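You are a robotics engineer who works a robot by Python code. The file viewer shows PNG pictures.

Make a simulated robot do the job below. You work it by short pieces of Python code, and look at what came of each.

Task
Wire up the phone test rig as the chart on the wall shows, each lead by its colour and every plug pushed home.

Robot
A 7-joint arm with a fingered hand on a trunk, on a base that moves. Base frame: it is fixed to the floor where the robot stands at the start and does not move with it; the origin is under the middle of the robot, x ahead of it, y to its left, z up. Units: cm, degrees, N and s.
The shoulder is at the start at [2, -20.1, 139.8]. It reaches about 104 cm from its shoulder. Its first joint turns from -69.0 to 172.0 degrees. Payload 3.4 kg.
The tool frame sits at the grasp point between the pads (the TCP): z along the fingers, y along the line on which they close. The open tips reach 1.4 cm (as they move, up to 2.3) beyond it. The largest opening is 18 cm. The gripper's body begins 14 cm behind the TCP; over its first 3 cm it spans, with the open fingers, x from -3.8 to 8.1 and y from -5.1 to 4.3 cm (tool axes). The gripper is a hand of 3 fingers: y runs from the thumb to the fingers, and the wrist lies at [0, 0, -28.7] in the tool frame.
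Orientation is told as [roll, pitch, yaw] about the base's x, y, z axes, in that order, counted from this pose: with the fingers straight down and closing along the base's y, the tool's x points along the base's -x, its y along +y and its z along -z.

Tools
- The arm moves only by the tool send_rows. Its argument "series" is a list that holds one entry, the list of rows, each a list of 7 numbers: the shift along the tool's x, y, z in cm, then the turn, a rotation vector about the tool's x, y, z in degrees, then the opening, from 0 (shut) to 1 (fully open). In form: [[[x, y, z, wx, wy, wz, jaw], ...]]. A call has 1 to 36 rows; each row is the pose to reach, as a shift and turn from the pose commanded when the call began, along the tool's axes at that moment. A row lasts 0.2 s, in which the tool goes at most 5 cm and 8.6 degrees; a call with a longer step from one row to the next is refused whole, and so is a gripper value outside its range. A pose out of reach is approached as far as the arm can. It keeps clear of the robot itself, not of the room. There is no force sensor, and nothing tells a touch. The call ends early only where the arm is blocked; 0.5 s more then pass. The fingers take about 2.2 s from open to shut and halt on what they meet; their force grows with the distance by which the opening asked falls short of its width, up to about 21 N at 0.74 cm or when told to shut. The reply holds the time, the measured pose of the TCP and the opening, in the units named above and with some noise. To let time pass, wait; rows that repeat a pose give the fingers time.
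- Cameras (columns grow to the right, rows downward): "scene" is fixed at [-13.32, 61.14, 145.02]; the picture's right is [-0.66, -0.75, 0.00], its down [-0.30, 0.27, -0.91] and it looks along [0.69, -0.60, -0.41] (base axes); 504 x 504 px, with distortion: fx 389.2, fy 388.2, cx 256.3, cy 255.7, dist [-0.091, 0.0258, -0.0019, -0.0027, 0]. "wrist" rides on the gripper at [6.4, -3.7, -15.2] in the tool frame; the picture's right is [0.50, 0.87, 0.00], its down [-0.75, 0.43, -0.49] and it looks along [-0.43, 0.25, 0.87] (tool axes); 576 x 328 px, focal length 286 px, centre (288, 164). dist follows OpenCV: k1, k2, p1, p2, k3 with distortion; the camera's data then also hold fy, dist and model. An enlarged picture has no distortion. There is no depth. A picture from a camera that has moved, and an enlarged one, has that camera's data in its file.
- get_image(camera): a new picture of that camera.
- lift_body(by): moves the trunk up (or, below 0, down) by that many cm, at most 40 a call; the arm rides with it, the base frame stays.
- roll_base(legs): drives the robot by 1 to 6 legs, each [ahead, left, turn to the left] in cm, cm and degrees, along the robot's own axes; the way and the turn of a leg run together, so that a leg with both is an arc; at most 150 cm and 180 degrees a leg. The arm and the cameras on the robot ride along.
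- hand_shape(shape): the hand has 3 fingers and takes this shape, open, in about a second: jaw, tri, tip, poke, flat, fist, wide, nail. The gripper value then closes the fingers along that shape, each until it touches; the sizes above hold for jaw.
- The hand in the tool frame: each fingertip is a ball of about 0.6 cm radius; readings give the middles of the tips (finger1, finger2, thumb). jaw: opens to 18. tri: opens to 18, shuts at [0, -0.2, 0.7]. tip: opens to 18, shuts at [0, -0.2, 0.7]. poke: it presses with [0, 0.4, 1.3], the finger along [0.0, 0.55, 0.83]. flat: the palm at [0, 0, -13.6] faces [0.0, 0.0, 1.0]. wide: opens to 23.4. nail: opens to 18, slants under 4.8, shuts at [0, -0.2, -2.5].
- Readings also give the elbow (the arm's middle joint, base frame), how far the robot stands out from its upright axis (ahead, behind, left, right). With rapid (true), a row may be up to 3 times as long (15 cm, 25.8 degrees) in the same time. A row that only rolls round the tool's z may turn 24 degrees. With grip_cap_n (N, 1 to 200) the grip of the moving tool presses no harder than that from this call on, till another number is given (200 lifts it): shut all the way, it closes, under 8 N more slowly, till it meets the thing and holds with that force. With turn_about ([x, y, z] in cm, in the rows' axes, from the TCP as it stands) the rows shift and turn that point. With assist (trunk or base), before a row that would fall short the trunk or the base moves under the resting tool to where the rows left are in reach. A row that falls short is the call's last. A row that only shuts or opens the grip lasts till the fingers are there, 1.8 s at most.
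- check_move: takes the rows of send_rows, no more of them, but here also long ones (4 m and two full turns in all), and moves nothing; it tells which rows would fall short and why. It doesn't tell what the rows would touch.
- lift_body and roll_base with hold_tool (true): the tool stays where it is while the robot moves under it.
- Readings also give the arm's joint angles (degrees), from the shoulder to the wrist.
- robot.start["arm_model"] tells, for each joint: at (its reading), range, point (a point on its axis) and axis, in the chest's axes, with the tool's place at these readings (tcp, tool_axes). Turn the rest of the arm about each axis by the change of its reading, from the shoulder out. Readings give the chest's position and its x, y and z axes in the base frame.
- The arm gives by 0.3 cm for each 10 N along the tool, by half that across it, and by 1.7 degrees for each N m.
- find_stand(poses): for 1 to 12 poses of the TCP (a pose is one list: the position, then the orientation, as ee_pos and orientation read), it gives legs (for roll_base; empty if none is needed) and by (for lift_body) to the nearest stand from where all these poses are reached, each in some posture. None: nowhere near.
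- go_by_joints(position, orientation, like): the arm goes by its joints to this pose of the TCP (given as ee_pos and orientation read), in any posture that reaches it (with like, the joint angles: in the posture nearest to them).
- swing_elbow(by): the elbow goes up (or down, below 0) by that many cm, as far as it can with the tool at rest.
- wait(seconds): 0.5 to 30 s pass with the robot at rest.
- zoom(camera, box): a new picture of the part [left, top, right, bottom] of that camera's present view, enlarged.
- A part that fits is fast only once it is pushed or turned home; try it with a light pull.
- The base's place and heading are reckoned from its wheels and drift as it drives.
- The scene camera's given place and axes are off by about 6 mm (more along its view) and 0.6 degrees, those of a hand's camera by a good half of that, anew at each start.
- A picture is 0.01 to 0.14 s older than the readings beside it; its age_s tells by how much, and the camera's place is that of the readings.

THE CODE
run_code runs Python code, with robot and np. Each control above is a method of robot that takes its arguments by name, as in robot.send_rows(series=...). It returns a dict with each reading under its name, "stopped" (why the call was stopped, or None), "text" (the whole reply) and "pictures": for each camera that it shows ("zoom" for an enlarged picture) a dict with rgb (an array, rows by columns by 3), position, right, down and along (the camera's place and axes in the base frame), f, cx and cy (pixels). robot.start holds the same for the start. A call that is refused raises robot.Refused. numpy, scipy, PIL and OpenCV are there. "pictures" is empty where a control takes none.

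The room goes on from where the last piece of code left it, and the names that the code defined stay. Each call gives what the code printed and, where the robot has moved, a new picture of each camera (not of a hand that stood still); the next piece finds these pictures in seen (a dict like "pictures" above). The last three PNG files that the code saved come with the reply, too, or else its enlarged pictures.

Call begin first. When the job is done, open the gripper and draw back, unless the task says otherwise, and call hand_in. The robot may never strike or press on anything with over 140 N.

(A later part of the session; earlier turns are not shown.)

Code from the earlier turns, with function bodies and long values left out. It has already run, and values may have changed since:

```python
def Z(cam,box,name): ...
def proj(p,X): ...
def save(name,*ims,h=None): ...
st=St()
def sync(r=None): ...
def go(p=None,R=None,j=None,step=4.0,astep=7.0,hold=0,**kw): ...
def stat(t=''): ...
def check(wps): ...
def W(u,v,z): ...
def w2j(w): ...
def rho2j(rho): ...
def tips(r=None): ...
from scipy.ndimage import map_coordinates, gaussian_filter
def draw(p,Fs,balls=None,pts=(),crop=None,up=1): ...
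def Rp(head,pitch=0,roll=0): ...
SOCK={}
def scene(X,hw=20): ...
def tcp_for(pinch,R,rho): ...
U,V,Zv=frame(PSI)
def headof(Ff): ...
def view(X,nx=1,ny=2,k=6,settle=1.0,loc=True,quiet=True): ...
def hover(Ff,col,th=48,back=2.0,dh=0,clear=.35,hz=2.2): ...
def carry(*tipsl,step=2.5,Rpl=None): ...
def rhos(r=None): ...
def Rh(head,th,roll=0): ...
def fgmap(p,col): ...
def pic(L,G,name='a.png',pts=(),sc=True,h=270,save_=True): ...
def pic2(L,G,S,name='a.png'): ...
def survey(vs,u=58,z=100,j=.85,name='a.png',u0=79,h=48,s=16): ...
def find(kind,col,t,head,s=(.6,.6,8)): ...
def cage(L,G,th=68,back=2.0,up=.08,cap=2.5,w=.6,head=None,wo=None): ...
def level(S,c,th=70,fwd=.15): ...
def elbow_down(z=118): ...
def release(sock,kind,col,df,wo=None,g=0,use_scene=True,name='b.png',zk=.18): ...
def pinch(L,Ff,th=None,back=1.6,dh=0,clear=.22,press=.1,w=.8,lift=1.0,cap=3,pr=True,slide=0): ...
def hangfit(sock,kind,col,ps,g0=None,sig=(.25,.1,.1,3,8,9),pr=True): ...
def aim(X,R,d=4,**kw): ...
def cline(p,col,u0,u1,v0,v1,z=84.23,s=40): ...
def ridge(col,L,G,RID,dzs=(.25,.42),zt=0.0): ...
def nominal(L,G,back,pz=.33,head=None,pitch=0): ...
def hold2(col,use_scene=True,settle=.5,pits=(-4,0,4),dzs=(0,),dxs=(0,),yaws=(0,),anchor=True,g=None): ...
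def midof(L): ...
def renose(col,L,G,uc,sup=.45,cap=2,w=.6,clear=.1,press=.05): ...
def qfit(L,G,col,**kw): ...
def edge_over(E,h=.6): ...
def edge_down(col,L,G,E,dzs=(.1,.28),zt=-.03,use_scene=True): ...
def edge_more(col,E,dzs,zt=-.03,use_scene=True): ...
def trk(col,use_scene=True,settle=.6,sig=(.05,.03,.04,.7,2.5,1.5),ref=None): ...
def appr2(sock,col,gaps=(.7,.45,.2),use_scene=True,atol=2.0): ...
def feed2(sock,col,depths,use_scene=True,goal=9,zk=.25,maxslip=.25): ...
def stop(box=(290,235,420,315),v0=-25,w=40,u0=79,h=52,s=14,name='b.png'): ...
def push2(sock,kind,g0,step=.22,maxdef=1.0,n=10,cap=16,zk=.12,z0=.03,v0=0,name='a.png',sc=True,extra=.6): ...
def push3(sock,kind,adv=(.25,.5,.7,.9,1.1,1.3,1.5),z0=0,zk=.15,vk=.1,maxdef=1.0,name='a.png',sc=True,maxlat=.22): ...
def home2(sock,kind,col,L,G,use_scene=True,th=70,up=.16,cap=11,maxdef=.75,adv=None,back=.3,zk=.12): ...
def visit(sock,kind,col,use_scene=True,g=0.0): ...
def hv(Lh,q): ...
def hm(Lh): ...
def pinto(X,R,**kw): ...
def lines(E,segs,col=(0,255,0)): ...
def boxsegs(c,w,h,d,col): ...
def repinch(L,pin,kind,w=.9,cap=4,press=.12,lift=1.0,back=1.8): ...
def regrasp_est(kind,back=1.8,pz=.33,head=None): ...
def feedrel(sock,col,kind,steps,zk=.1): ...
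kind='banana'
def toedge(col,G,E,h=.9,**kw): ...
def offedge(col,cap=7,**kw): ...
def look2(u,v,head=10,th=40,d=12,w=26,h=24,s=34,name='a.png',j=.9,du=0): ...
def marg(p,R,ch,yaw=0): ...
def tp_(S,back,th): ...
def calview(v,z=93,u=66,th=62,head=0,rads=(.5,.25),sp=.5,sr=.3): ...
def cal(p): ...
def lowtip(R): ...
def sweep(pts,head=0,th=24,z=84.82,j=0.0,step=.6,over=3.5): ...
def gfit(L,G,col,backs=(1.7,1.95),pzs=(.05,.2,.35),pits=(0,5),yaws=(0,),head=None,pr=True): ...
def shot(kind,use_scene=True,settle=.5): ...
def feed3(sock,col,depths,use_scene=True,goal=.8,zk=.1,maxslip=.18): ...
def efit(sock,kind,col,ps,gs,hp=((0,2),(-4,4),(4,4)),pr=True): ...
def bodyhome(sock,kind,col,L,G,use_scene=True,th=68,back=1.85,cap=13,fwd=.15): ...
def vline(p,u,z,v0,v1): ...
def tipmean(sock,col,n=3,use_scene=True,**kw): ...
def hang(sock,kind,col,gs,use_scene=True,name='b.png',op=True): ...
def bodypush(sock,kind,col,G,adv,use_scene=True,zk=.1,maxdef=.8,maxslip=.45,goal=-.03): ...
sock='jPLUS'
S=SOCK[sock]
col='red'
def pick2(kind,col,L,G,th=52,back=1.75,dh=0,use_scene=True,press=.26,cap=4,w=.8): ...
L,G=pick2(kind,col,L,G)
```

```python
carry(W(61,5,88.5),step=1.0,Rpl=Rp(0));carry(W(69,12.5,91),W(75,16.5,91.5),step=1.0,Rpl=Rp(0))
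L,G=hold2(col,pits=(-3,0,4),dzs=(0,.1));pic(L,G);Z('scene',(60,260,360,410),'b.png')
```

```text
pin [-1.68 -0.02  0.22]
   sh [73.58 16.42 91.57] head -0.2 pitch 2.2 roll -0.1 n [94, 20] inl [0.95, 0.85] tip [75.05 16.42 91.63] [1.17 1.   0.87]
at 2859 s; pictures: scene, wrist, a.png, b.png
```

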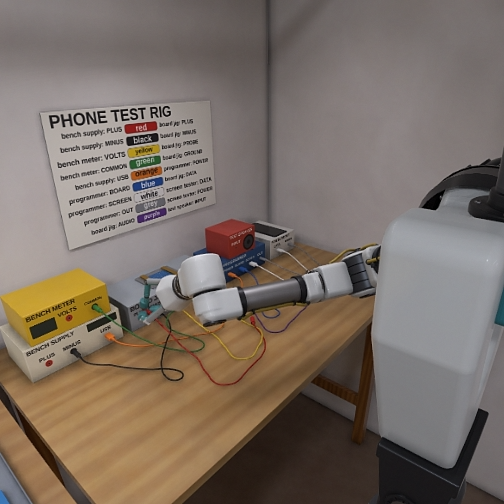

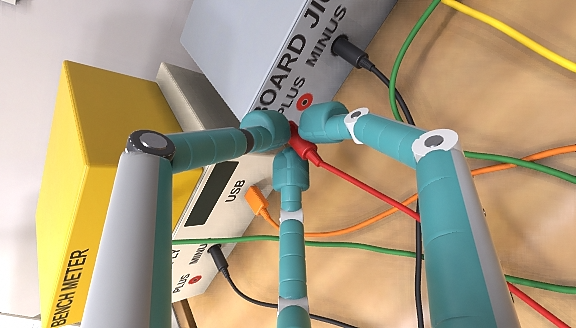

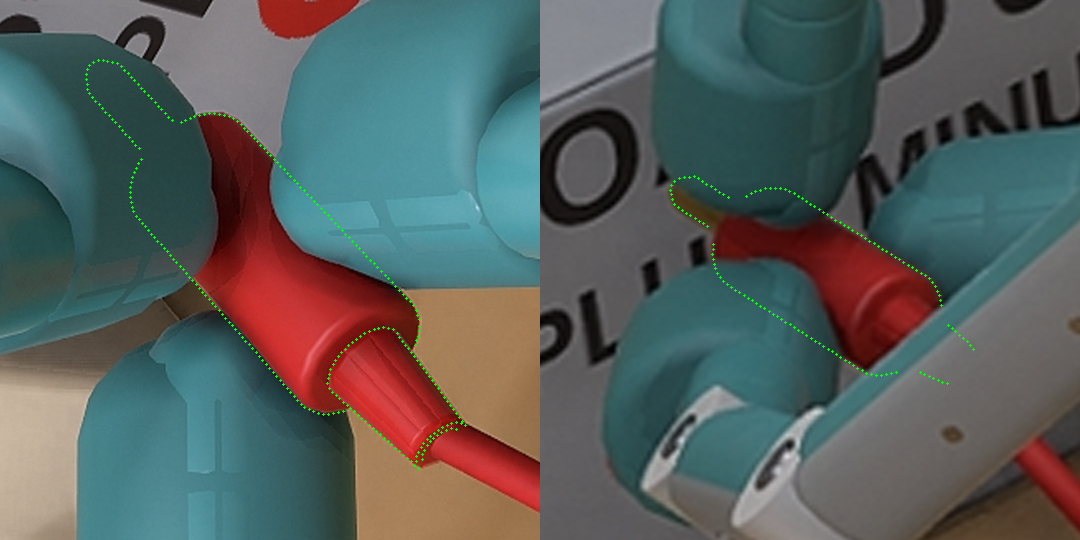

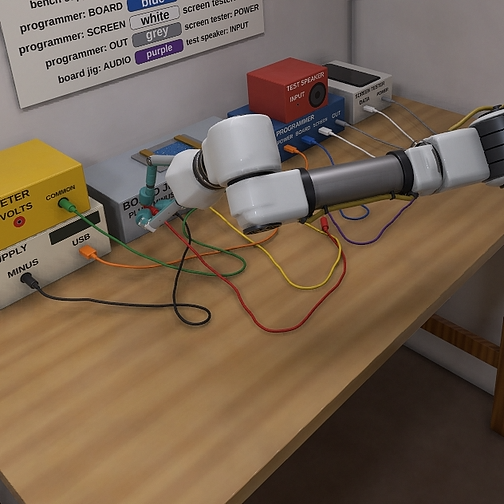

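```python
carry(S-2*U+2*Zv,S-2*U,step=.7);L,G=hold2(col,pits=(-2,0,2),dzs=(0,))
L,G=appr2(sock,col);L,G,m=tipmean(sock,col,2);pic(L,G,'c.png',pts=[S]);st.ref=dict(st.g)
L,G,give=feed3(sock,col,[.15,.4,.58],goal=.72)
```

```text
pin [-1.69 -0.03  0.22]
   sh [73.92 15.65 87.23] head -0.2 pitch -0.4 roll -0.3 n [96, 18] inl [0.92, 0.89] tip [75.39 15.64 87.22] [1.17 1.   0.87]
 appr [-0.74 -0.03 -0.02] dtip [0.01 0.05 0.04] drot [ 0.  -0.9  0.8] [100, 10] [0.91, 1.0]
 appr [-0.4   0.04 -0.  ] dtip [0.01 0.06 0.05] drot [ 0.  -1.   0.9] [100, 12] [0.89, 1.0]
 appr [-0.23  0.02  0.01] dtip [0.01 0.05 0.04] drot [ 0.  -0.8  0.9] [98, 10] [0.93, 0.9]
pin [-1.7  -0.03  0.22]
   [-0.23  0.01  0.02] ead 0.6 pitch 1.3 roll -0.3 n [100, 17] inl [0.91, 1.0]
pin [-1.69 -0.03  0.22]
   [-0.23  0.01  0.02] ead 0.6 pitch 1.3 roll -0.3 n [100, 17] inl [0.92, 1.0]
pin [-1.7  -0.04  0.23]
 feed 0.15 hand [ 0.2  -0.01 -0.01] tip [0.21 0.01 0.  ] give 0.00 ead 0.8 pitch 1.6 roll -0.3 n [103, 19] inl [0.87, 1.0] [1.17 1.   0.87]
pin [-1.66 -0.03  0.24]
 feed 0.4 hand [ 0.35 -0.04  0.01] tip [0.32 0.03 0.04] give 0.05 ead 1.8 pitch 2.2 roll -0.3 n [99, 21] inl [0.86, 1.0] [1.17 1.   0.87]
pin [-1.69 -0.01  0.2 ]
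 feed 0.58 hand [ 0.53 -0.08  0.07] tip [0.44 0.05 0.  ] give 0.05 ead 2.9 pitch 1.6 roll -0.3 n [96, 16] inl [0.97, 0.81] [1.17 1.14 0.87]
at 2917 s; pictures: scene, wrist, c.png, a.png
```

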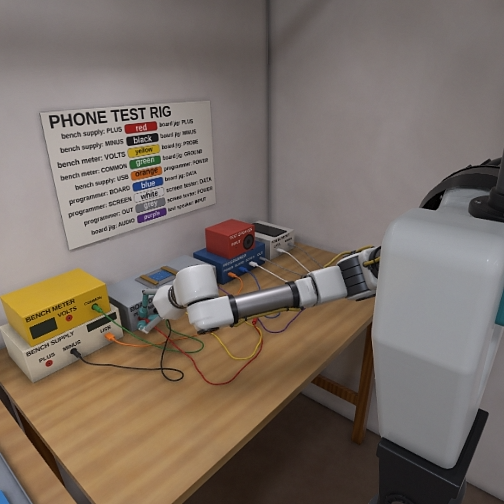

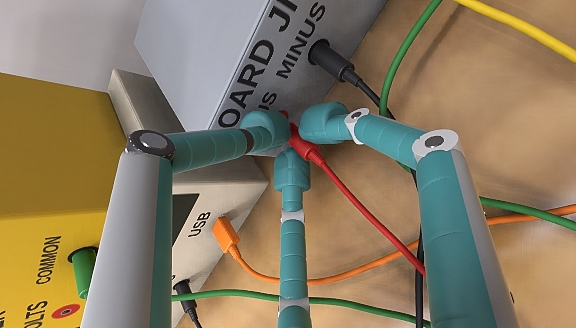

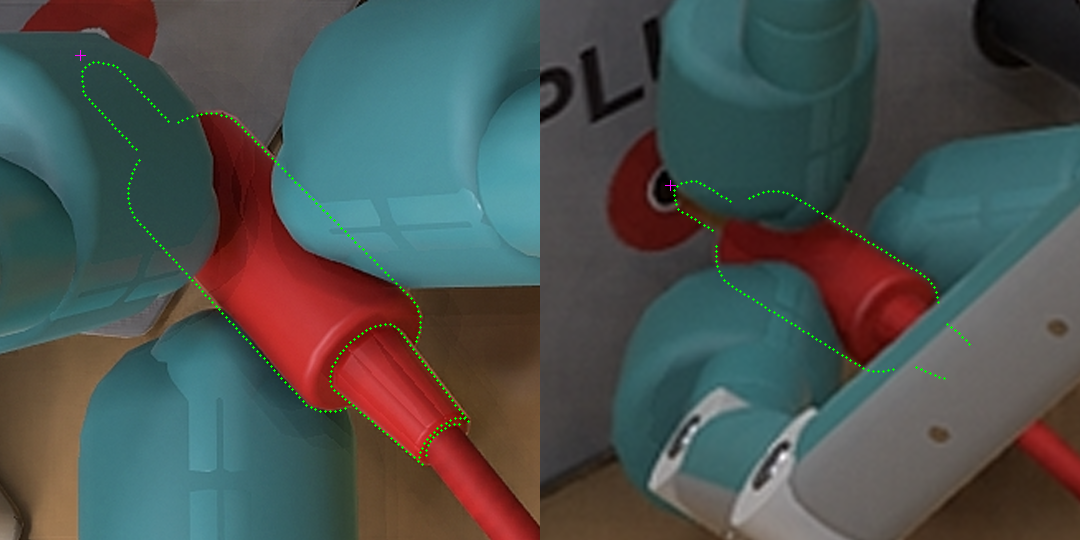

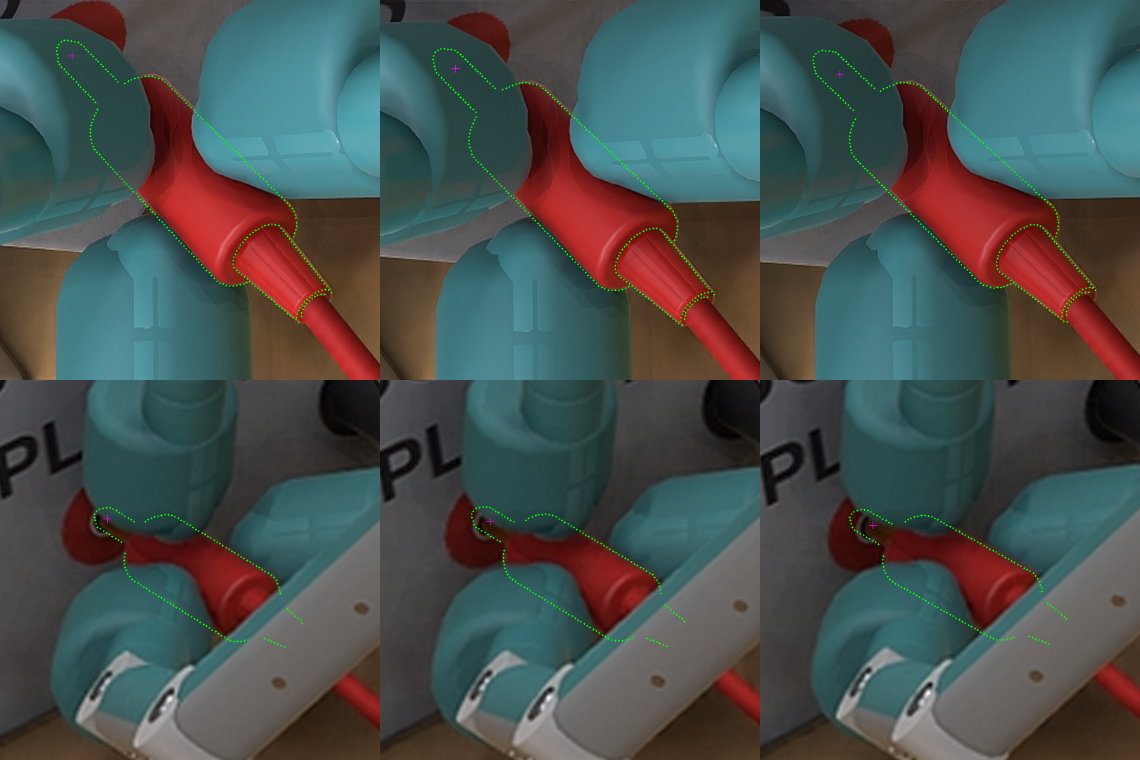

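```python
st.off=st.off-.06*V;go(grip_cap_n=6,hold=2);L,G,give=feed3(sock,col,[.76,.95,1.1],goal=.72,maxslip=.25)
```

```text
pin [-1.52  0.02  0.26]
 feed 0.76 hand [0.7  0.03 0.03] tip [ 0.51  0.09 -0.1 ] give 0.06 ead 1.6 pitch 0.2 roll -0.3 n [91, 10] inl [0.92, 1.0] [1.06 1.08 0.7 ]
pin [-1.35  0.01  0.28]
 feed 0.95 hand [0.87 0.06 0.04] tip [ 0.48  0.04 -0.16] give 0.08 ead 1.2 pitch -1.0 roll -0.3 n [92, 6] inl [0.92, 0.83] [1.05 0.95 0.63]
at 2922 s; pictures: scene, wrist, a.png
```

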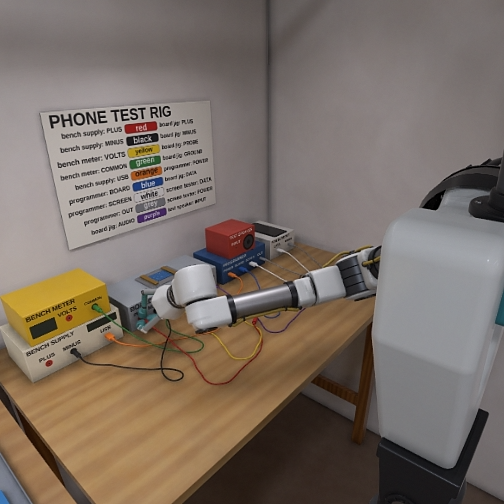

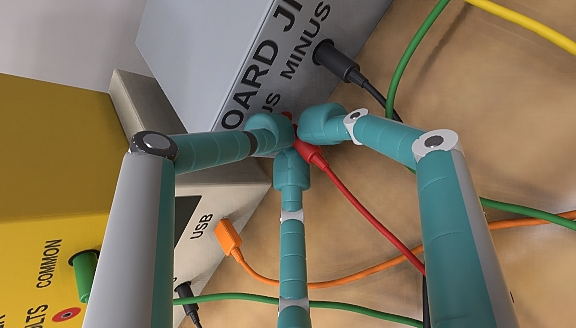

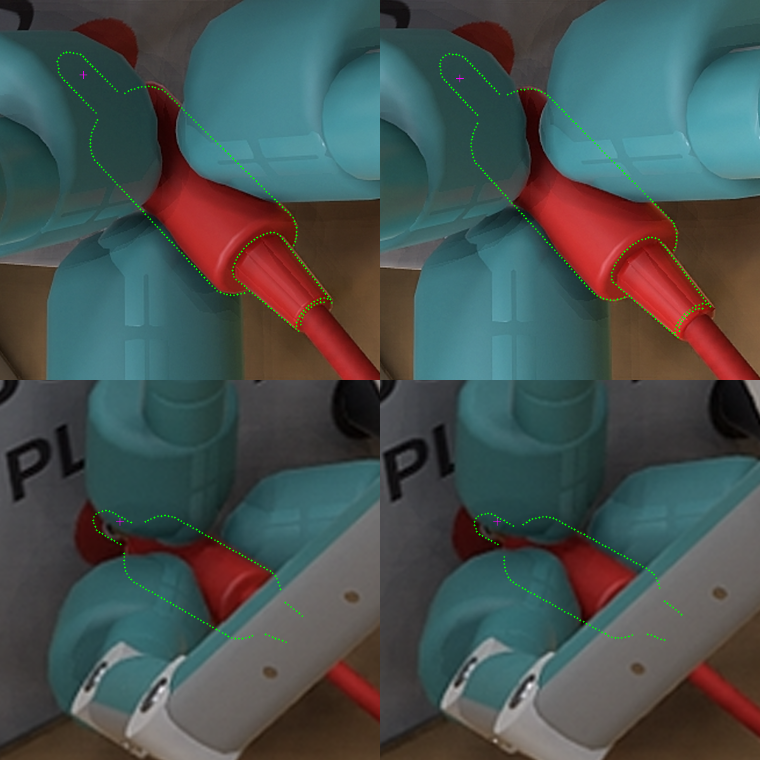

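```python
go(j=w2j(1.6),hold=1);L,G=hang(sock,kind,col,(.85,1.0,1.15))
```

```text
gap 0.978 sh [76.27 15.74 87.13] head 0.3 pitch 3.4 roll -0.0 n [151, 51] inl [0.79, 0.94] [167, 163, 147, 93, 79]
at 2925 s; pictures: scene, wrist, b.png
```

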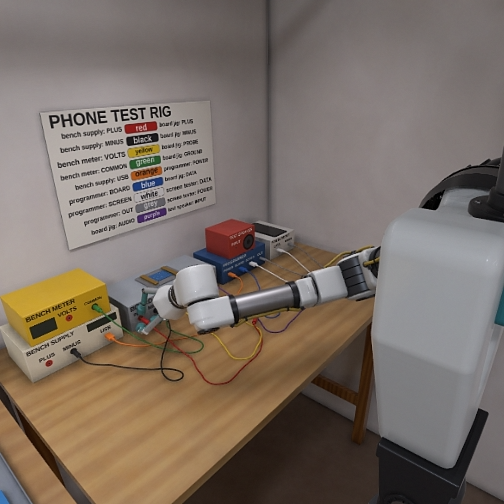

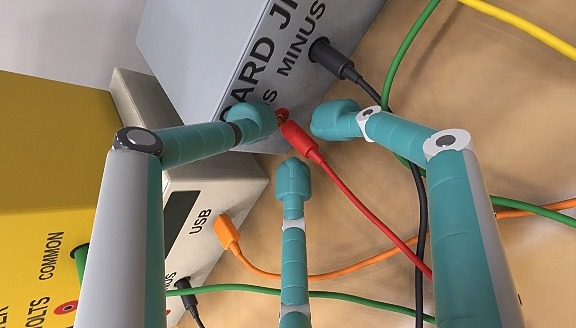

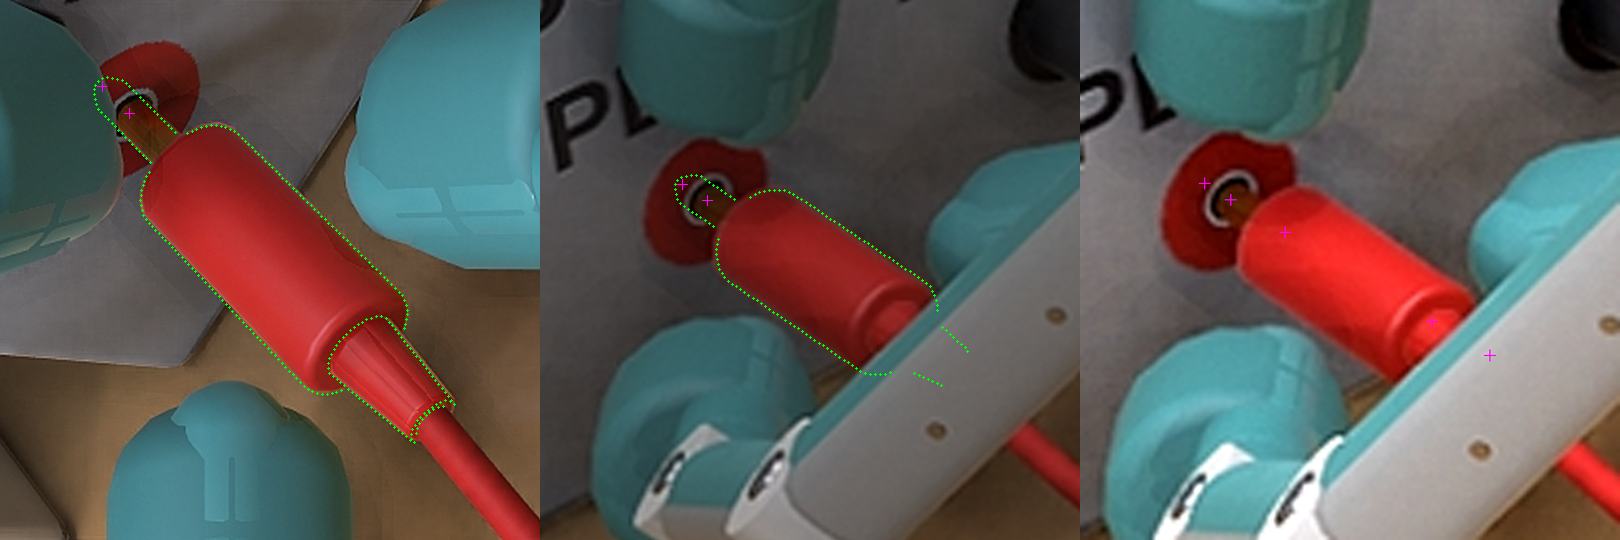

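```python
def bodyhome(sock,kind,col,L,G,use_scene=True,th=68,back=1.9,cap=13,fwd=.2,dv=0):
    S=SOCK[sock];c=cage(L,G,th=th,back=back,up=0,cap=3,w=.7,head=np.clip(headof(G),-6,6)/2);level(S,c,th,fwd)
    go(st.p+[0,0,.03]+dv*V,grip_cap_n=7,hold=2);go(j=w2j(.3),grip_cap_n=cap,hold=2);print(rhos())
    return bodypush(sock,kind,col,G,np.round(np.arange(.15,G['gap']+1.15,.25),2),use_scene=use_scene)
L,G,give=bodyhome(sock,kind,col,L,G,th=64,back=2.0,dv=-.05)
```

```text
cage [1.19 1.13 1.12] 1.22 [[74.14, 14.76, 86.42], [74.12, 16.73, 86.49], [74.89, 15.79, 88.01]] [74.28 15.73 87.01]
[1.2  1.09 0.84]
 push 0.15 give [ 0.1   0.   -0.02] centre [-2.73 -0.05  0.05] gap 0.98 back 1.75 ead 1.5 pitch 1.8 roll -0.0 n [94, 21] inl [0.86, 0.86] [1.07 1.09 0.84]
 push 0.4 give [ 0.11 -0.03 -0.02] centre [-2.49 -0.02  0.06] gap 0.77 back 1.72 ead 1.3 pitch 1.5 roll -0.0 n [90, 18] inl [0.92, 0.94] [1.07 1.09 0.84]
 push 0.65 give [ 0.23 -0.05 -0.01] centre [-2.36 -0.    0.05] gap 0.56 back 1.80 ead 0.1 pitch 3.0 roll -0.0 n [100, 24] inl [0.93, 0.71] [1.07 1.09 0.84]
 push 0.9 give [ 0.36 -0.09  0.  ] centre [-2.24  0.04  0.05] gap 0.47 back 1.77 ead -0.7 pitch 3.6 roll 0.0 n [100, 25] inl [0.92, 0.88] [1.07 1.09 0.77]
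 push 1.15 give [ 0.45 -0.12 -0.  ] centre [-2.08  0.07  0.07] gap 0.39 back 1.69 ead -0.9 pitch 3.0 roll 0.0 n [98, 23] inl [0.94, 0.7] [1.07 0.96 0.77]
 push 1.4 give [ 0.57 -0.12 -0.04] centre [-1.95  0.08  0.11] gap 0.40 back 1.55 ead -1.1 pitch 2.7 roll 0.0 n [100, 18] inl [0.94, 0.89] [1.17 1.08 0.65]
 push 1.65 give [ 0.43 -0.09 -0.09] centre [-1.56  0.04  0.17] gap -0.00 back 1.56 ead -0.2 pitch 1.1 roll 0.0 n [99, 18] inl [0.9, 0.94] [1.17 1.08 0.49]
 push 1.9 give [ 0.59 -0.1  -0.1 ] centre [-1.47  0.05  0.17] gap -0.03 back 1.51 ead -0.4 pitch 1.3 roll 0.0 n [99, 18] inl [0.9, 0.94] [1.17 1.08 0.49]
at 2945 s; pictures: scene, wrist, a.png
```

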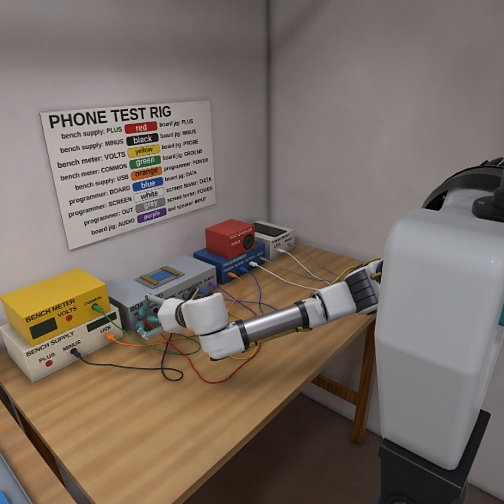

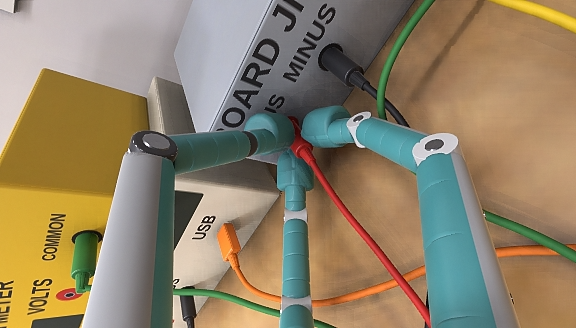

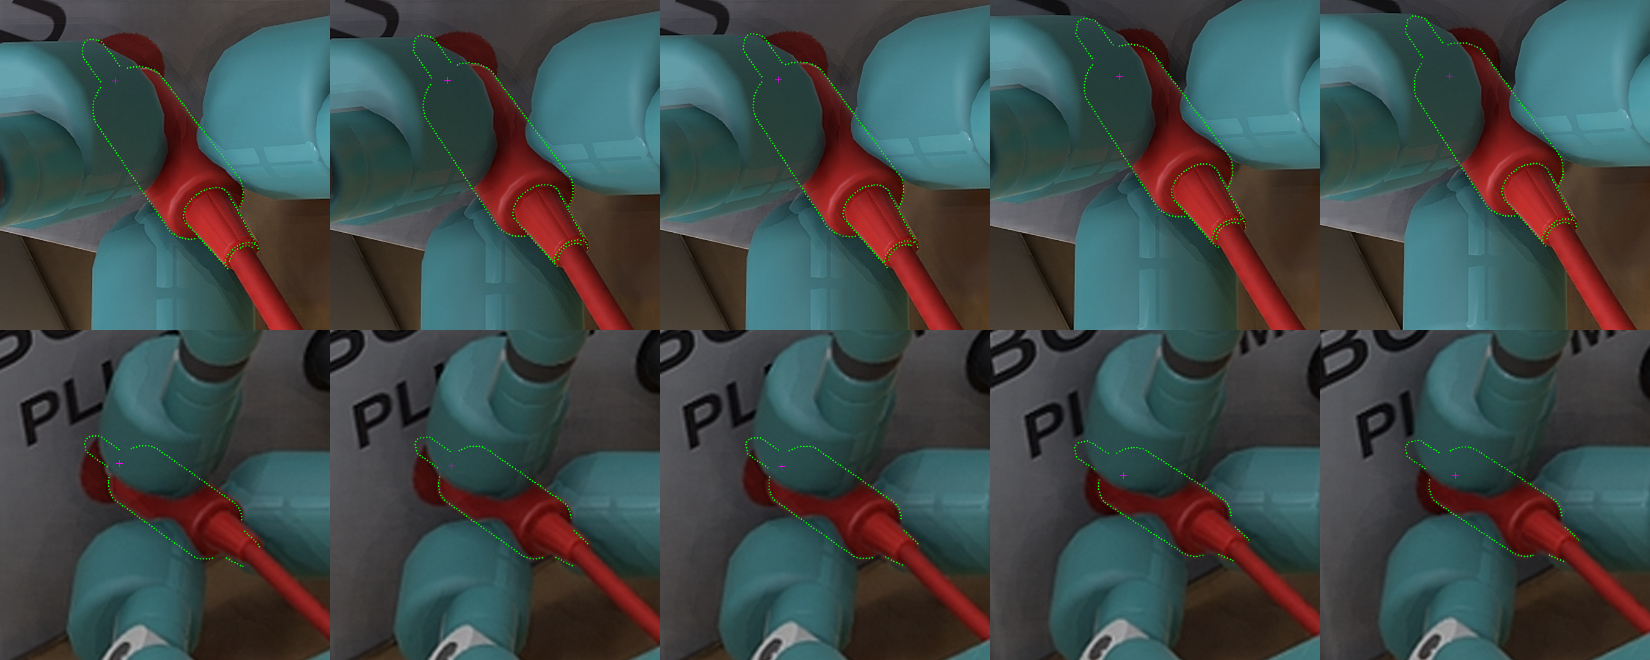

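```python
L,G=release(sock,kind,col,give,g=0);G=efit(sock,kind,col,G['ps'],(-.08,.05,.2),hp=((0,1),(-2,0)));pic2(L,G,S,'b.png')
```

```text
seat gap -0.039 sh [77.29 15.73 87.21] head -0.5 pitch 1.1 roll 0.0 n [153, 64] inl [0.92, 1.0] sd [0.02 0.01 0.02 0.01 0.49 0.35]
gap -0.043 sh [77.3  15.73 87.21] head -0.5 pitch 1.1 roll 0.0 n [154, 65] inl [0.91, 0.98] [204, 200, 200, 198, 195]
at 2949 s; pictures: scene, wrist, b.png
```

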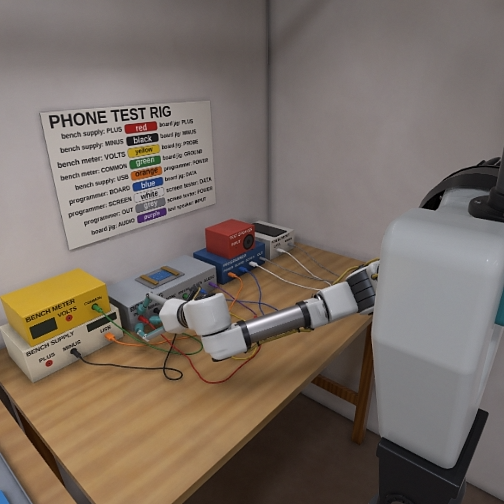

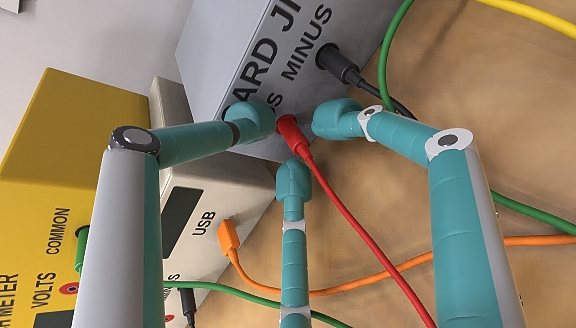

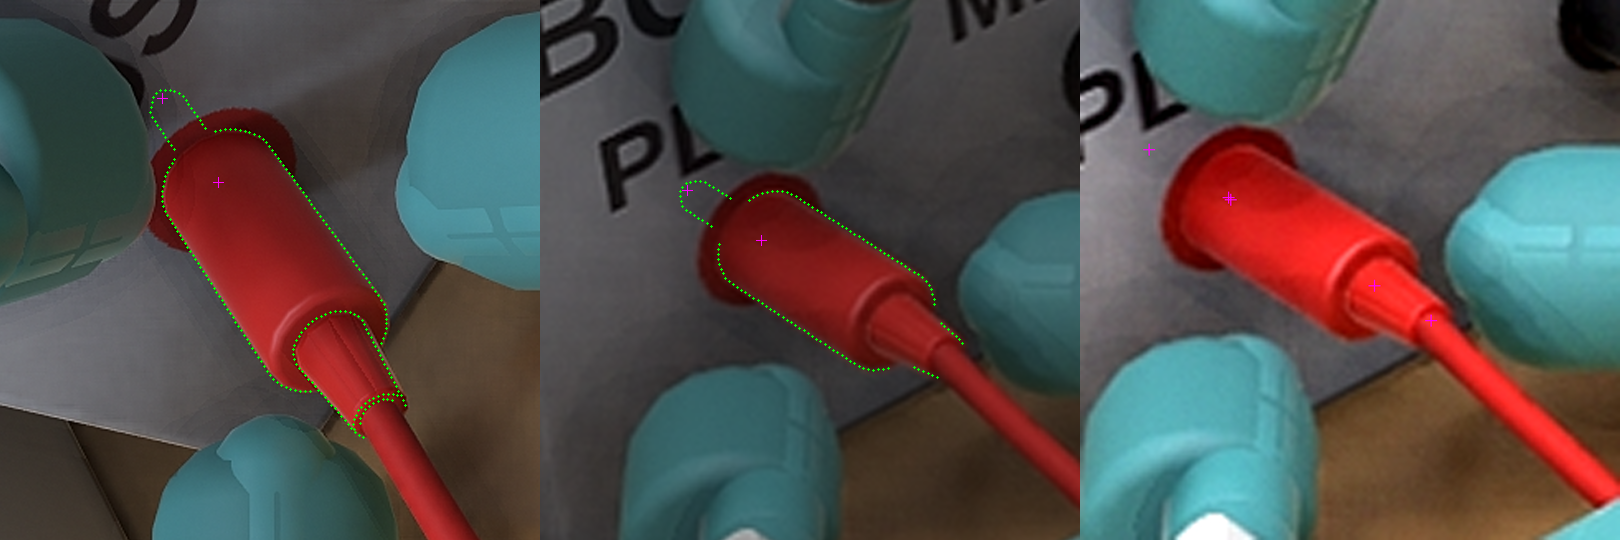

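```python
go(st.p+W(-1,0,2.5),step=1);go(st.p+W(-2,-3,6),Rh(0,55),step=1.5);go(W(56,2,100),Rh(0,45),j=.6,step=3)
q=look2(55,-1,head=0,th=40,d=13,j=.9,w=30,h=30,s=32);stat();Z('scene',(190,290,310,390),'b.png')
```

```text
t 2956.6 pos [50.03, 1.48, 95.53] dev [0.03 0.08 0.15] [-0.3  -0.04 -0.1 ] w 16.35 elb [12.94, -31.58, 121.64] q [26.8, 79.5, -58.5, 142.6, 18.6, -64.9, -104.3]
at 2957 s; pictures: scene, wrist, a.png, b.png
```

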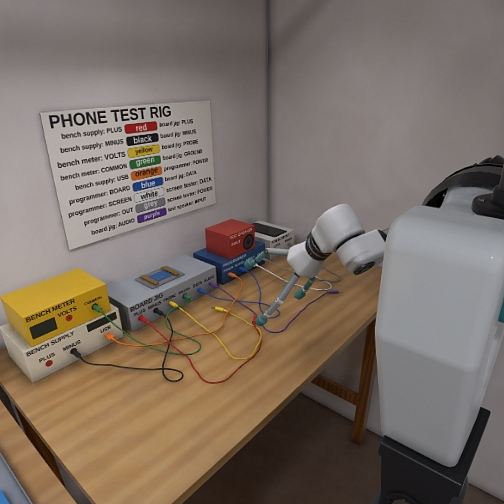

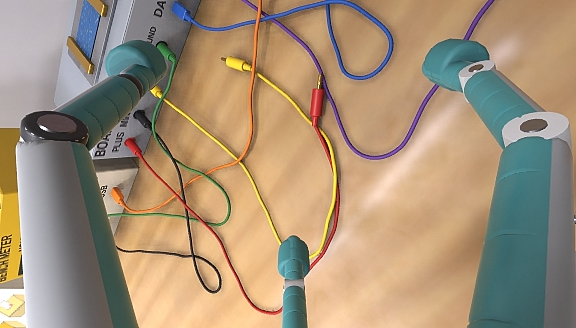

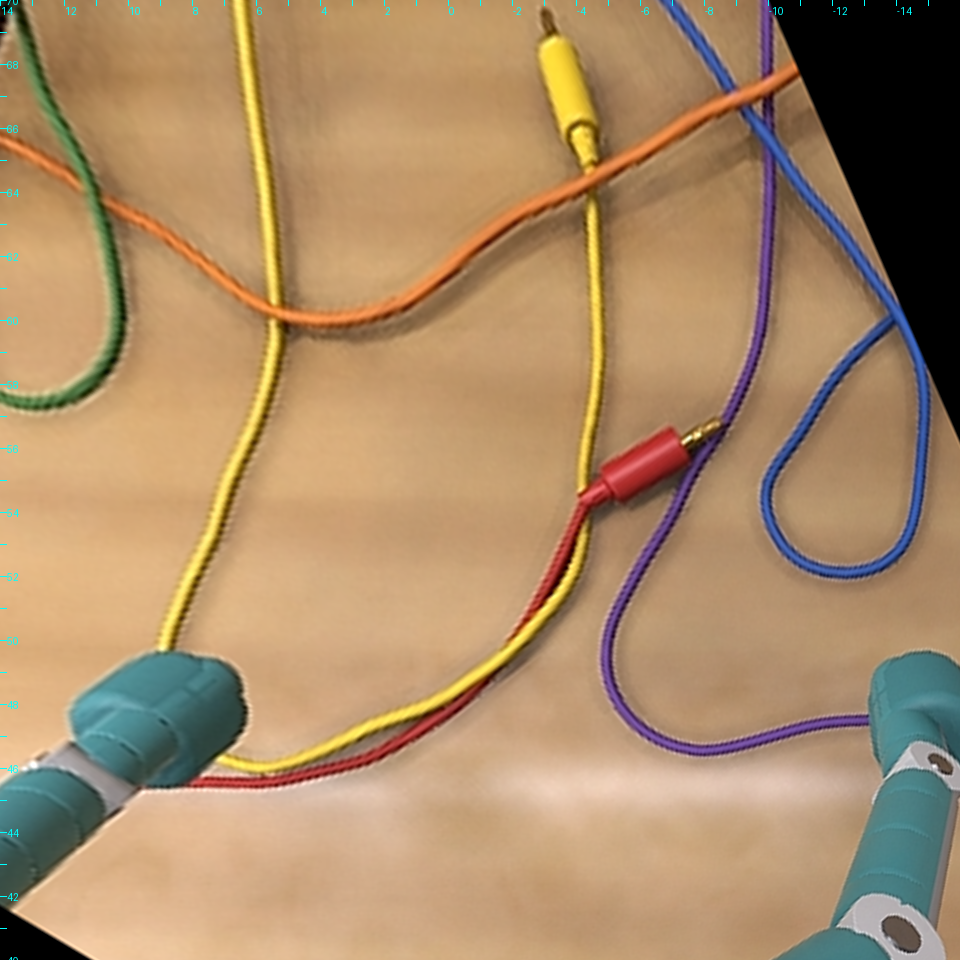

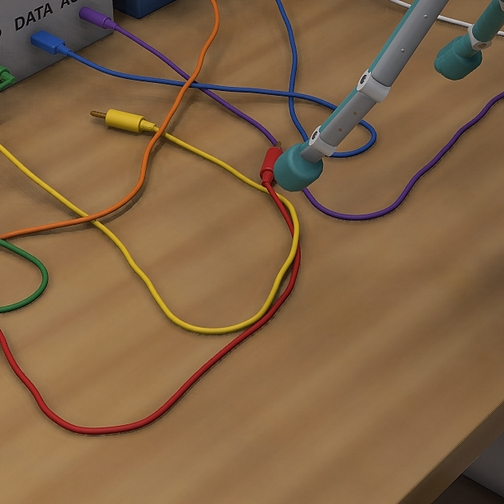

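```python
qc=np.array(st.r['joint angles'])
def marg2(p,R,dz=0):
    ch=np.array(st.r['chest position'])+[0,0,dz];return marg(np.array(p),R,ch,8.5)
for hd,th in((-60,36),(-50,36),(-40,36),(-50,45),(0,36),(10,52)):
    print(hd,th,[marg2(W(55.3,-5.7,85.3),Rh(hd,th),dz) for dz in(0,8)])
```

```text
-60 36 [(8, [45.0, 43.0, -74.0, 112.0, 24.0, -107.0, -59.0], 109), (17, [39.0, 40.0, -76.0, 103.0, 18.0, -98.0, -58.0], 114)]
-50 36 [(14, [43.0, 47.0, -75.0, 116.0, 21.0, -101.0, -66.0], 110), (22, [38.0, 44.0, -77.0, 107.0, 15.0, -93.0, -64.0], 115)]
-40 36 [(21, [42.0, 52.0, -76.0, 119.0, 19.0, -94.0, -73.0], 111), (29, [37.0, 48.0, -78.0, 110.0, 13.0, -86.0, -71.0], 116)]
-50 45 [(11, [40.0, 44.0, -77.0, 114.0, 9.0, -104.0, -64.0], 108), (20, [18.0, 32.0, -55.0, 101.0, -11.0, -95.0, -79.0], 106)]
0 36 [(20, [22.0, 65.0, -55.0, 124.0, 20.0, -61.0, -114.0], 113), (31, [34.0, 64.0, -79.0, 113.0, 10.0, -50.0, -101.0], 122)]
10 52 [(27, [29.0, 75.0, -78.0, 117.0, -18.0, -34.0, -85.0], 119), (40, [22.0, 67.0, -75.0, 104.0, -31.0, -30.0, -77.0], 122)]
at 2957 s; pictures: none, as the robot has not moved
```

```python
go(W(54,-3,98),Rh(-20,42),j=.3,step=2.5,astep=5)
r=robot.lift_body(by=7,hold_tool=True);robot.wait(seconds=2);sync(robot.wait(seconds=1.5));print(r['stopped'],st.r['chest position'],st.r['chest axes'][2])
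col='red';go(W(52,-2,96),Rh(-40,40),step=2,astep=5);elbow_down(113)
aim(W(55.3,-5.7,84.6),Rh(-55,38),d=6,j=.25,step=2,astep=5);stat()
L,G=find(kind,col,W(56.1,-7.2,84.6),-62,s=(.4,.3,6));pic(L,G,'b.png')
L,G=hover(G,col,th=38,back=1.35,dh=5);pic(L,G,sc=False);stat();print(tips())
```

```text
None [-3.18, 23.6, 136.66] [0.0052, -0.0039, 1.0]
 t 2966.3 pos [52.16, 2.4, 89.78] dev [-0.16 -0.14  0.12] [-0.21  0.08 -0.  ] w 4.56 elb [20.72, -14.94, 109.3] q [28.5, 39.3, -61.6, 114.5, 7.7, -108.5, -70.0]
find sh [55.91 -7.35 84.61] head -59.8 pitch -0.1 roll 0.0 n [184, 32] inl [0.98, 0.59]
hover sh [55.91 -7.35 84.62] head -59.9 pitch 0.0 roll 0.0 n [195] inl [0.93] sd [0.01 0.01 0.02 0.01 0.44 0.2 ]
 t 2970.4 pos [55.57, 1.71, 88.06] dev [-0.15 -0.05  0.03] [-0.14  0.15 -0.25] w 2.36 elb [21.52, -14.43, 109.85] q [30.5, 38.3, -61.6, 107.4, 8.5, -103.2, -71.7]
[[53.86 -7.06 86.92]
 [56.39 -5.26 86.94]
 [56.25 -7.84 88.63]]
at 2970 s; pictures: scene, wrist, b.png, a.png
```

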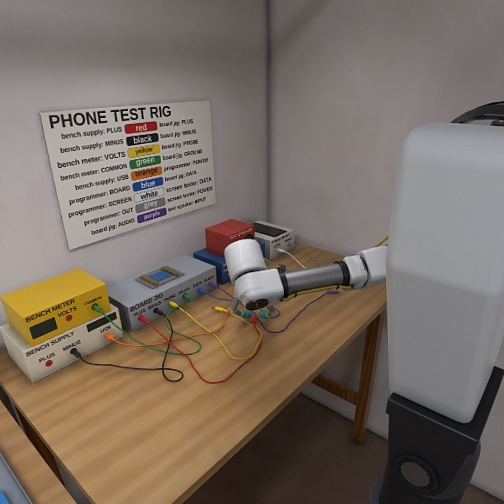

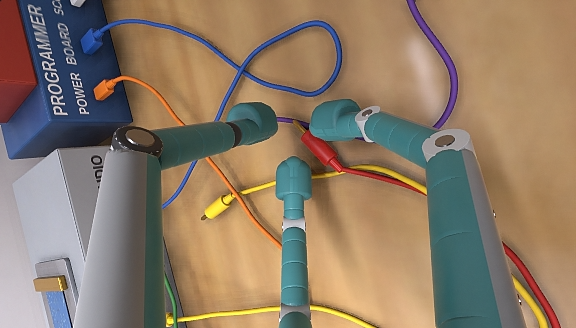

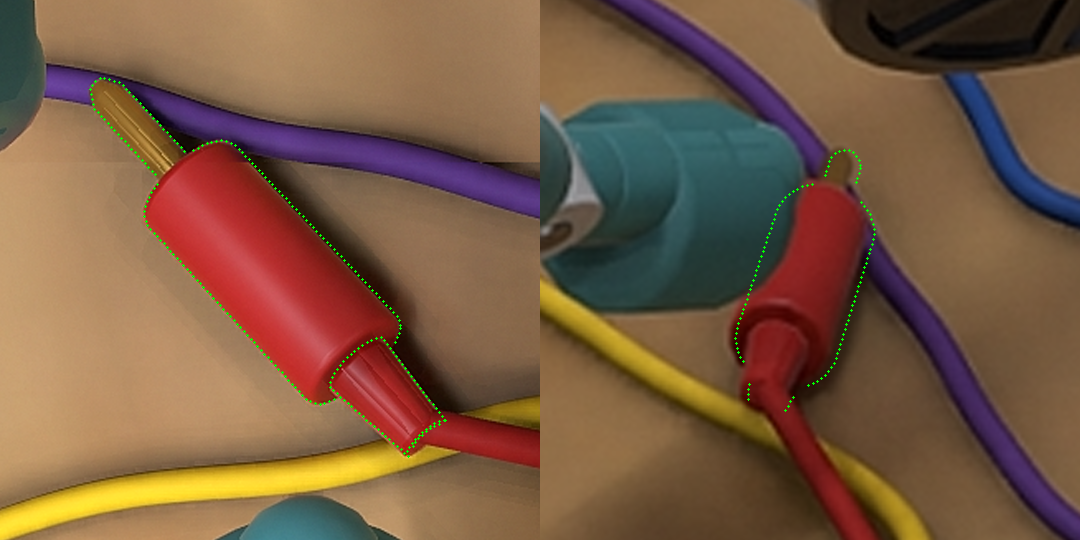

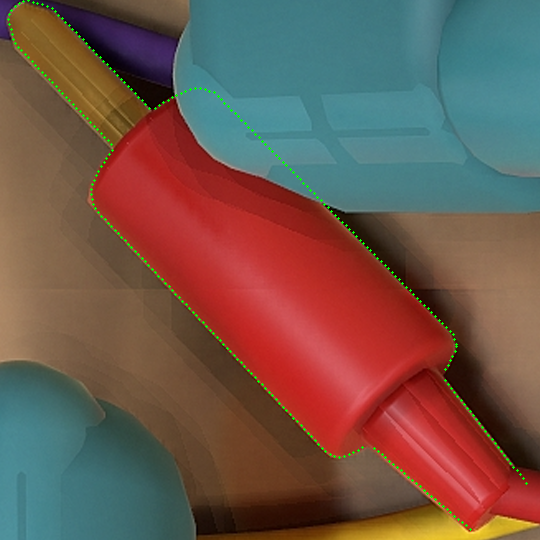

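```python
ZB=84.9
try: pinch(L,G,th=38,back=1.4,dh=3,press=.1,w=.8,cap=3,lift=.9,clear=.18)
finally: ZB=84.72
hd=headof(G);L,G=shot(kind,use_scene=False);G=gfit(L,G,col,head=hd,backs=(1.3,1.5),pzs=(.2,.4),pits=(-3,3));pic(L,G)
```

```text
shut t 2974.1 z [85.05 85.02 85.88] [1.04 1.18 0.91] 1.29 dev [-0.05 -0.11  0.07]
[96, 94, 71, 57, 56, 51] sh [56.03 -7.22 85.48] head -56.1 pitch -5.5 roll 0.5 n [106] inl [0.91] pin [-1.26  0.02  0.39] [1.04 1.18 0.91]
at 2977 s; pictures: scene, wrist, a.png
```

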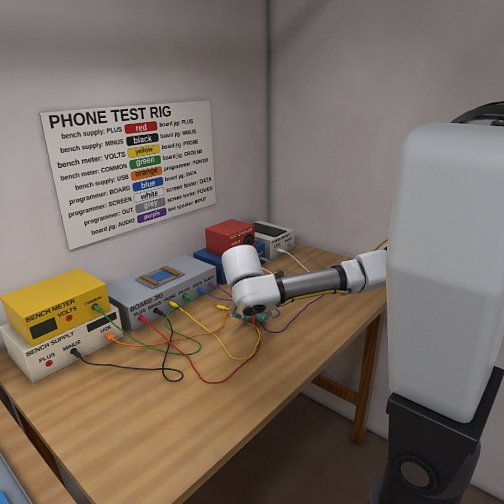

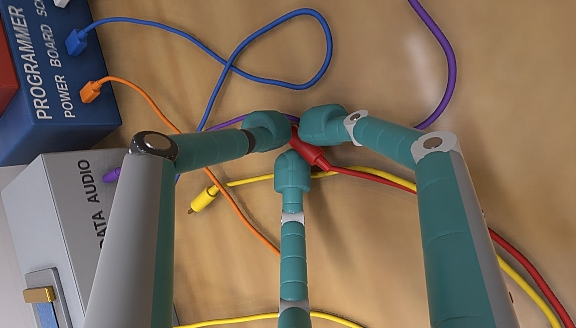

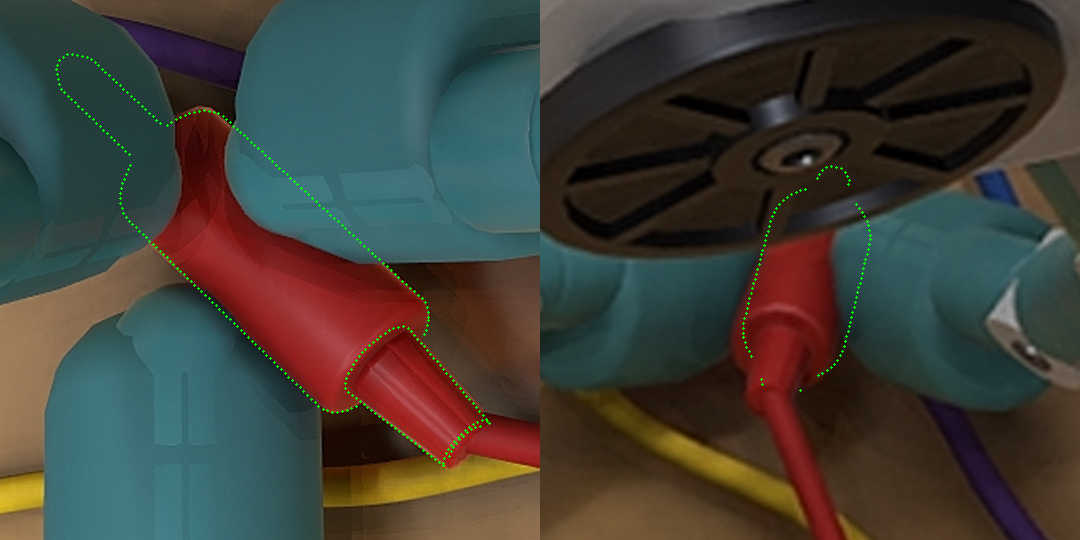

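```python
Rl=Rp(-35,-4);carry(W(56.8,-5.2,85.6),step=.6,Rpl=Rl);Rl=Rp(-12,-4);sh=W(55.4,-1.2,84.62)
carry(sh+Rl[:,0]*1.47+[0,0,.9],step=.6,Rpl=Rl);carry(sh+Rl[:,0]*1.47+[0,0,.05],step=.3,Rpl=Rl);print(tips())
go(j=rho2j(1.8),hold=1);go(st.p+[0,0,3],step=1);go(st.p+[0,0,3],Rh(0,40),step=1.5)
q=look2(53,0,head=0,th=40,d=11,j=.7,w=22,h=22,s=42);stat();Z('scene',(200,300,290,380),'b.png')
```

```text
[[54.04 -1.84 85.2 ]
 [54.34  0.18 85.15]
 [55.2  -1.06 86.04]]
 t 2987.4 pos [48.57, 2.78, 93.76] dev [-0.   -0.18  0.04] [-0.08 -0.11 -0.  ] w 12.69 elb [13.09, -30.3, 124.26] q [24.6, 73.7, -70.1, 134.7, 4.0, -60.7, -97.8]
at 2987 s; pictures: scene, wrist, a.png, b.png
```

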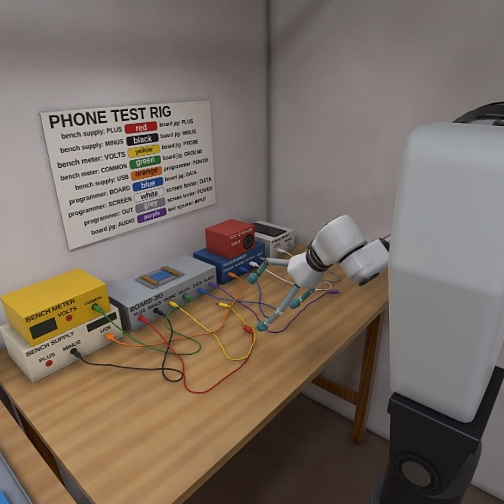

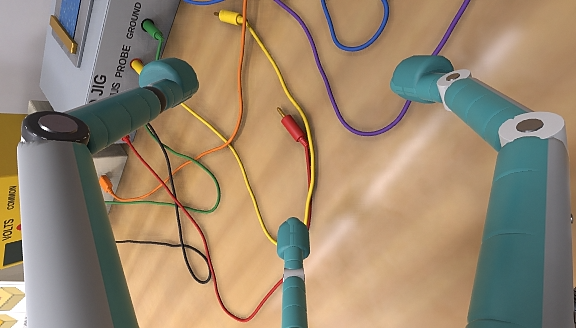

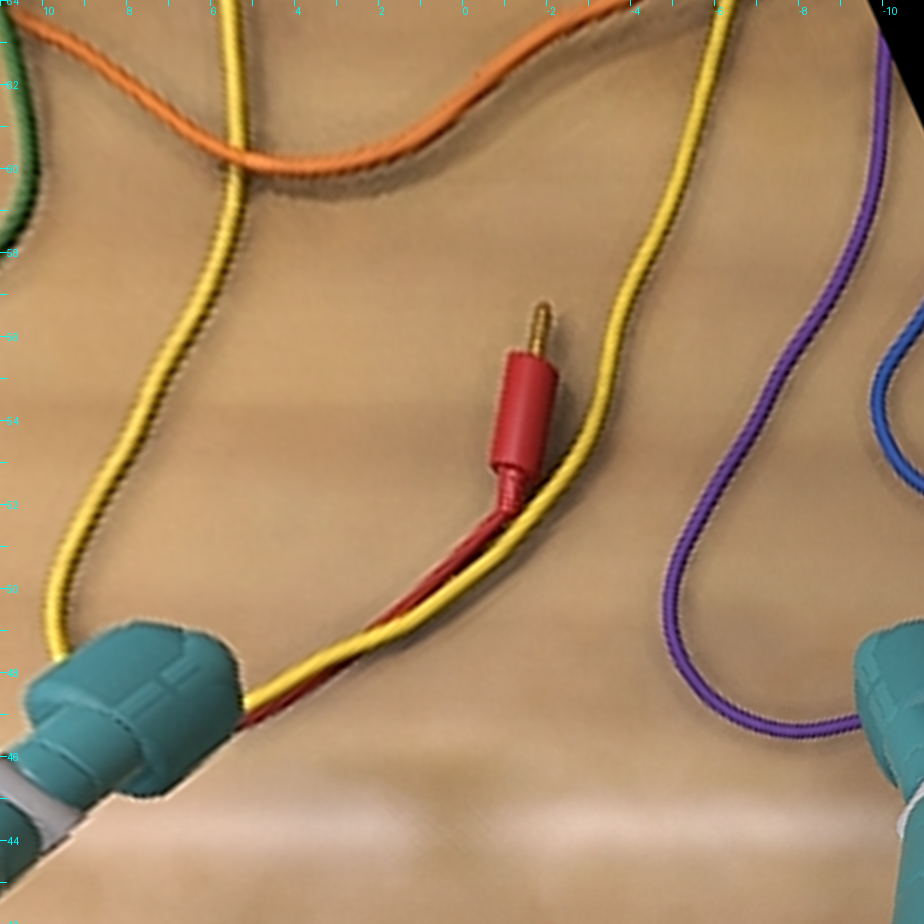

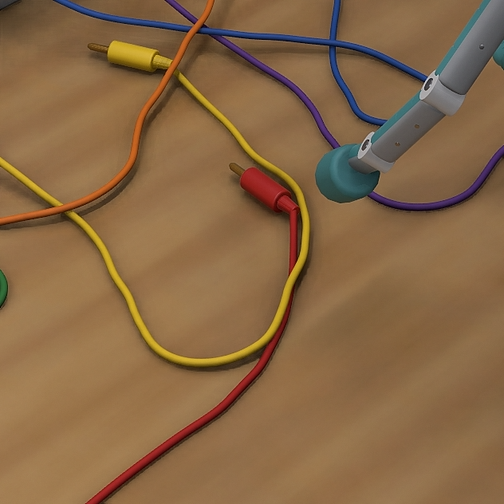

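```python
R=Rh(-52,36);X=W(48.75,2.4,84.6);rho=1.25
r=check([(tcp_for(X,R,rho)+[0,0,3],R),(tcp_for(X,R,rho),R)])
go(tcp_for(X,R,rho)+[0,0,5],R,j=rho2j(rho),step=2,astep=5);go(st.p-[0,0,2.5],step=1);stat()
L=view(X,1,1,4,settle=.8);Zs=scene(X)
ax=Rp(-62)[:,0];lat=Rp(-62)[:,1]
def cprof(p,X,lat,col,z):
    st.col=col;s=np.arange(-1,1,.02);P_=np.array([[*(X+k*lat)[:2],z] for k in s]);uv=proj(p,P_);m=map_coordinates(fgmap(p,col),[uv[:,1]-.5,uv[:,0]-.5],order=1);return round((s*m).sum()/max(m.sum(),1e-6),2),round(m.sum()*.02,2)
for a in(-1,0,1):
    print(a,[(z,cprof(L,X+a*ax,lat,'yellow',z),cprof(Zs,X+a*ax,lat,'yellow',z)) for z in(84.3,84.6)])
save('a.png',draw(L,[],pts=[X,X+ax,X-ax]),draw(Zs,[],pts=[X,X+ax,X-ax]))
```

```text
every row is in reach
fingertips at the last pose, as now bent (base frame): [[42.1, 6.6, 82.9], [50.3, 15.3, 82.9], [52.3, 5.2, 89.1]]
 t 2991.1 pos [47.86, 9.27, 88.14] dev [-0.08 -0.17  0.1 ] [-0.5  0.2  0.1] w 1.2 elb [20.93, -11.62, 107.31] q [28.1, 33.5, -67.6, 116.3, 5.6, -112.4, -66.6]
-1 [(84.3, (np.float64(0.01), np.float32(0.39)), (np.float64(0.07), np.float32(0.39))), (84.6, (np.float64(-0.11), np.float32(0.37)), (np.float64(-0.05), np.float32(0.39)))]
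0 [(84.3, (np.float64(0.06), np.float32(0.09)), (np.float64(-0.04), np.float32(0.38))), (84.6, (np.float64(-0.03), np.float32(0.03)), (np.float64(-0.18), np.float32(0.34)))]
1 [(84.3, (np.float64(0.0), np.float32(0.0)), (np.float64(-0.13), np.float32(0.36))), (84.6, (np.float64(0.0), np.float32(0.0)), (np.float64(-0.22), np.float32(0.37)))]
at 2992 s; pictures: scene, wrist, a.png
```

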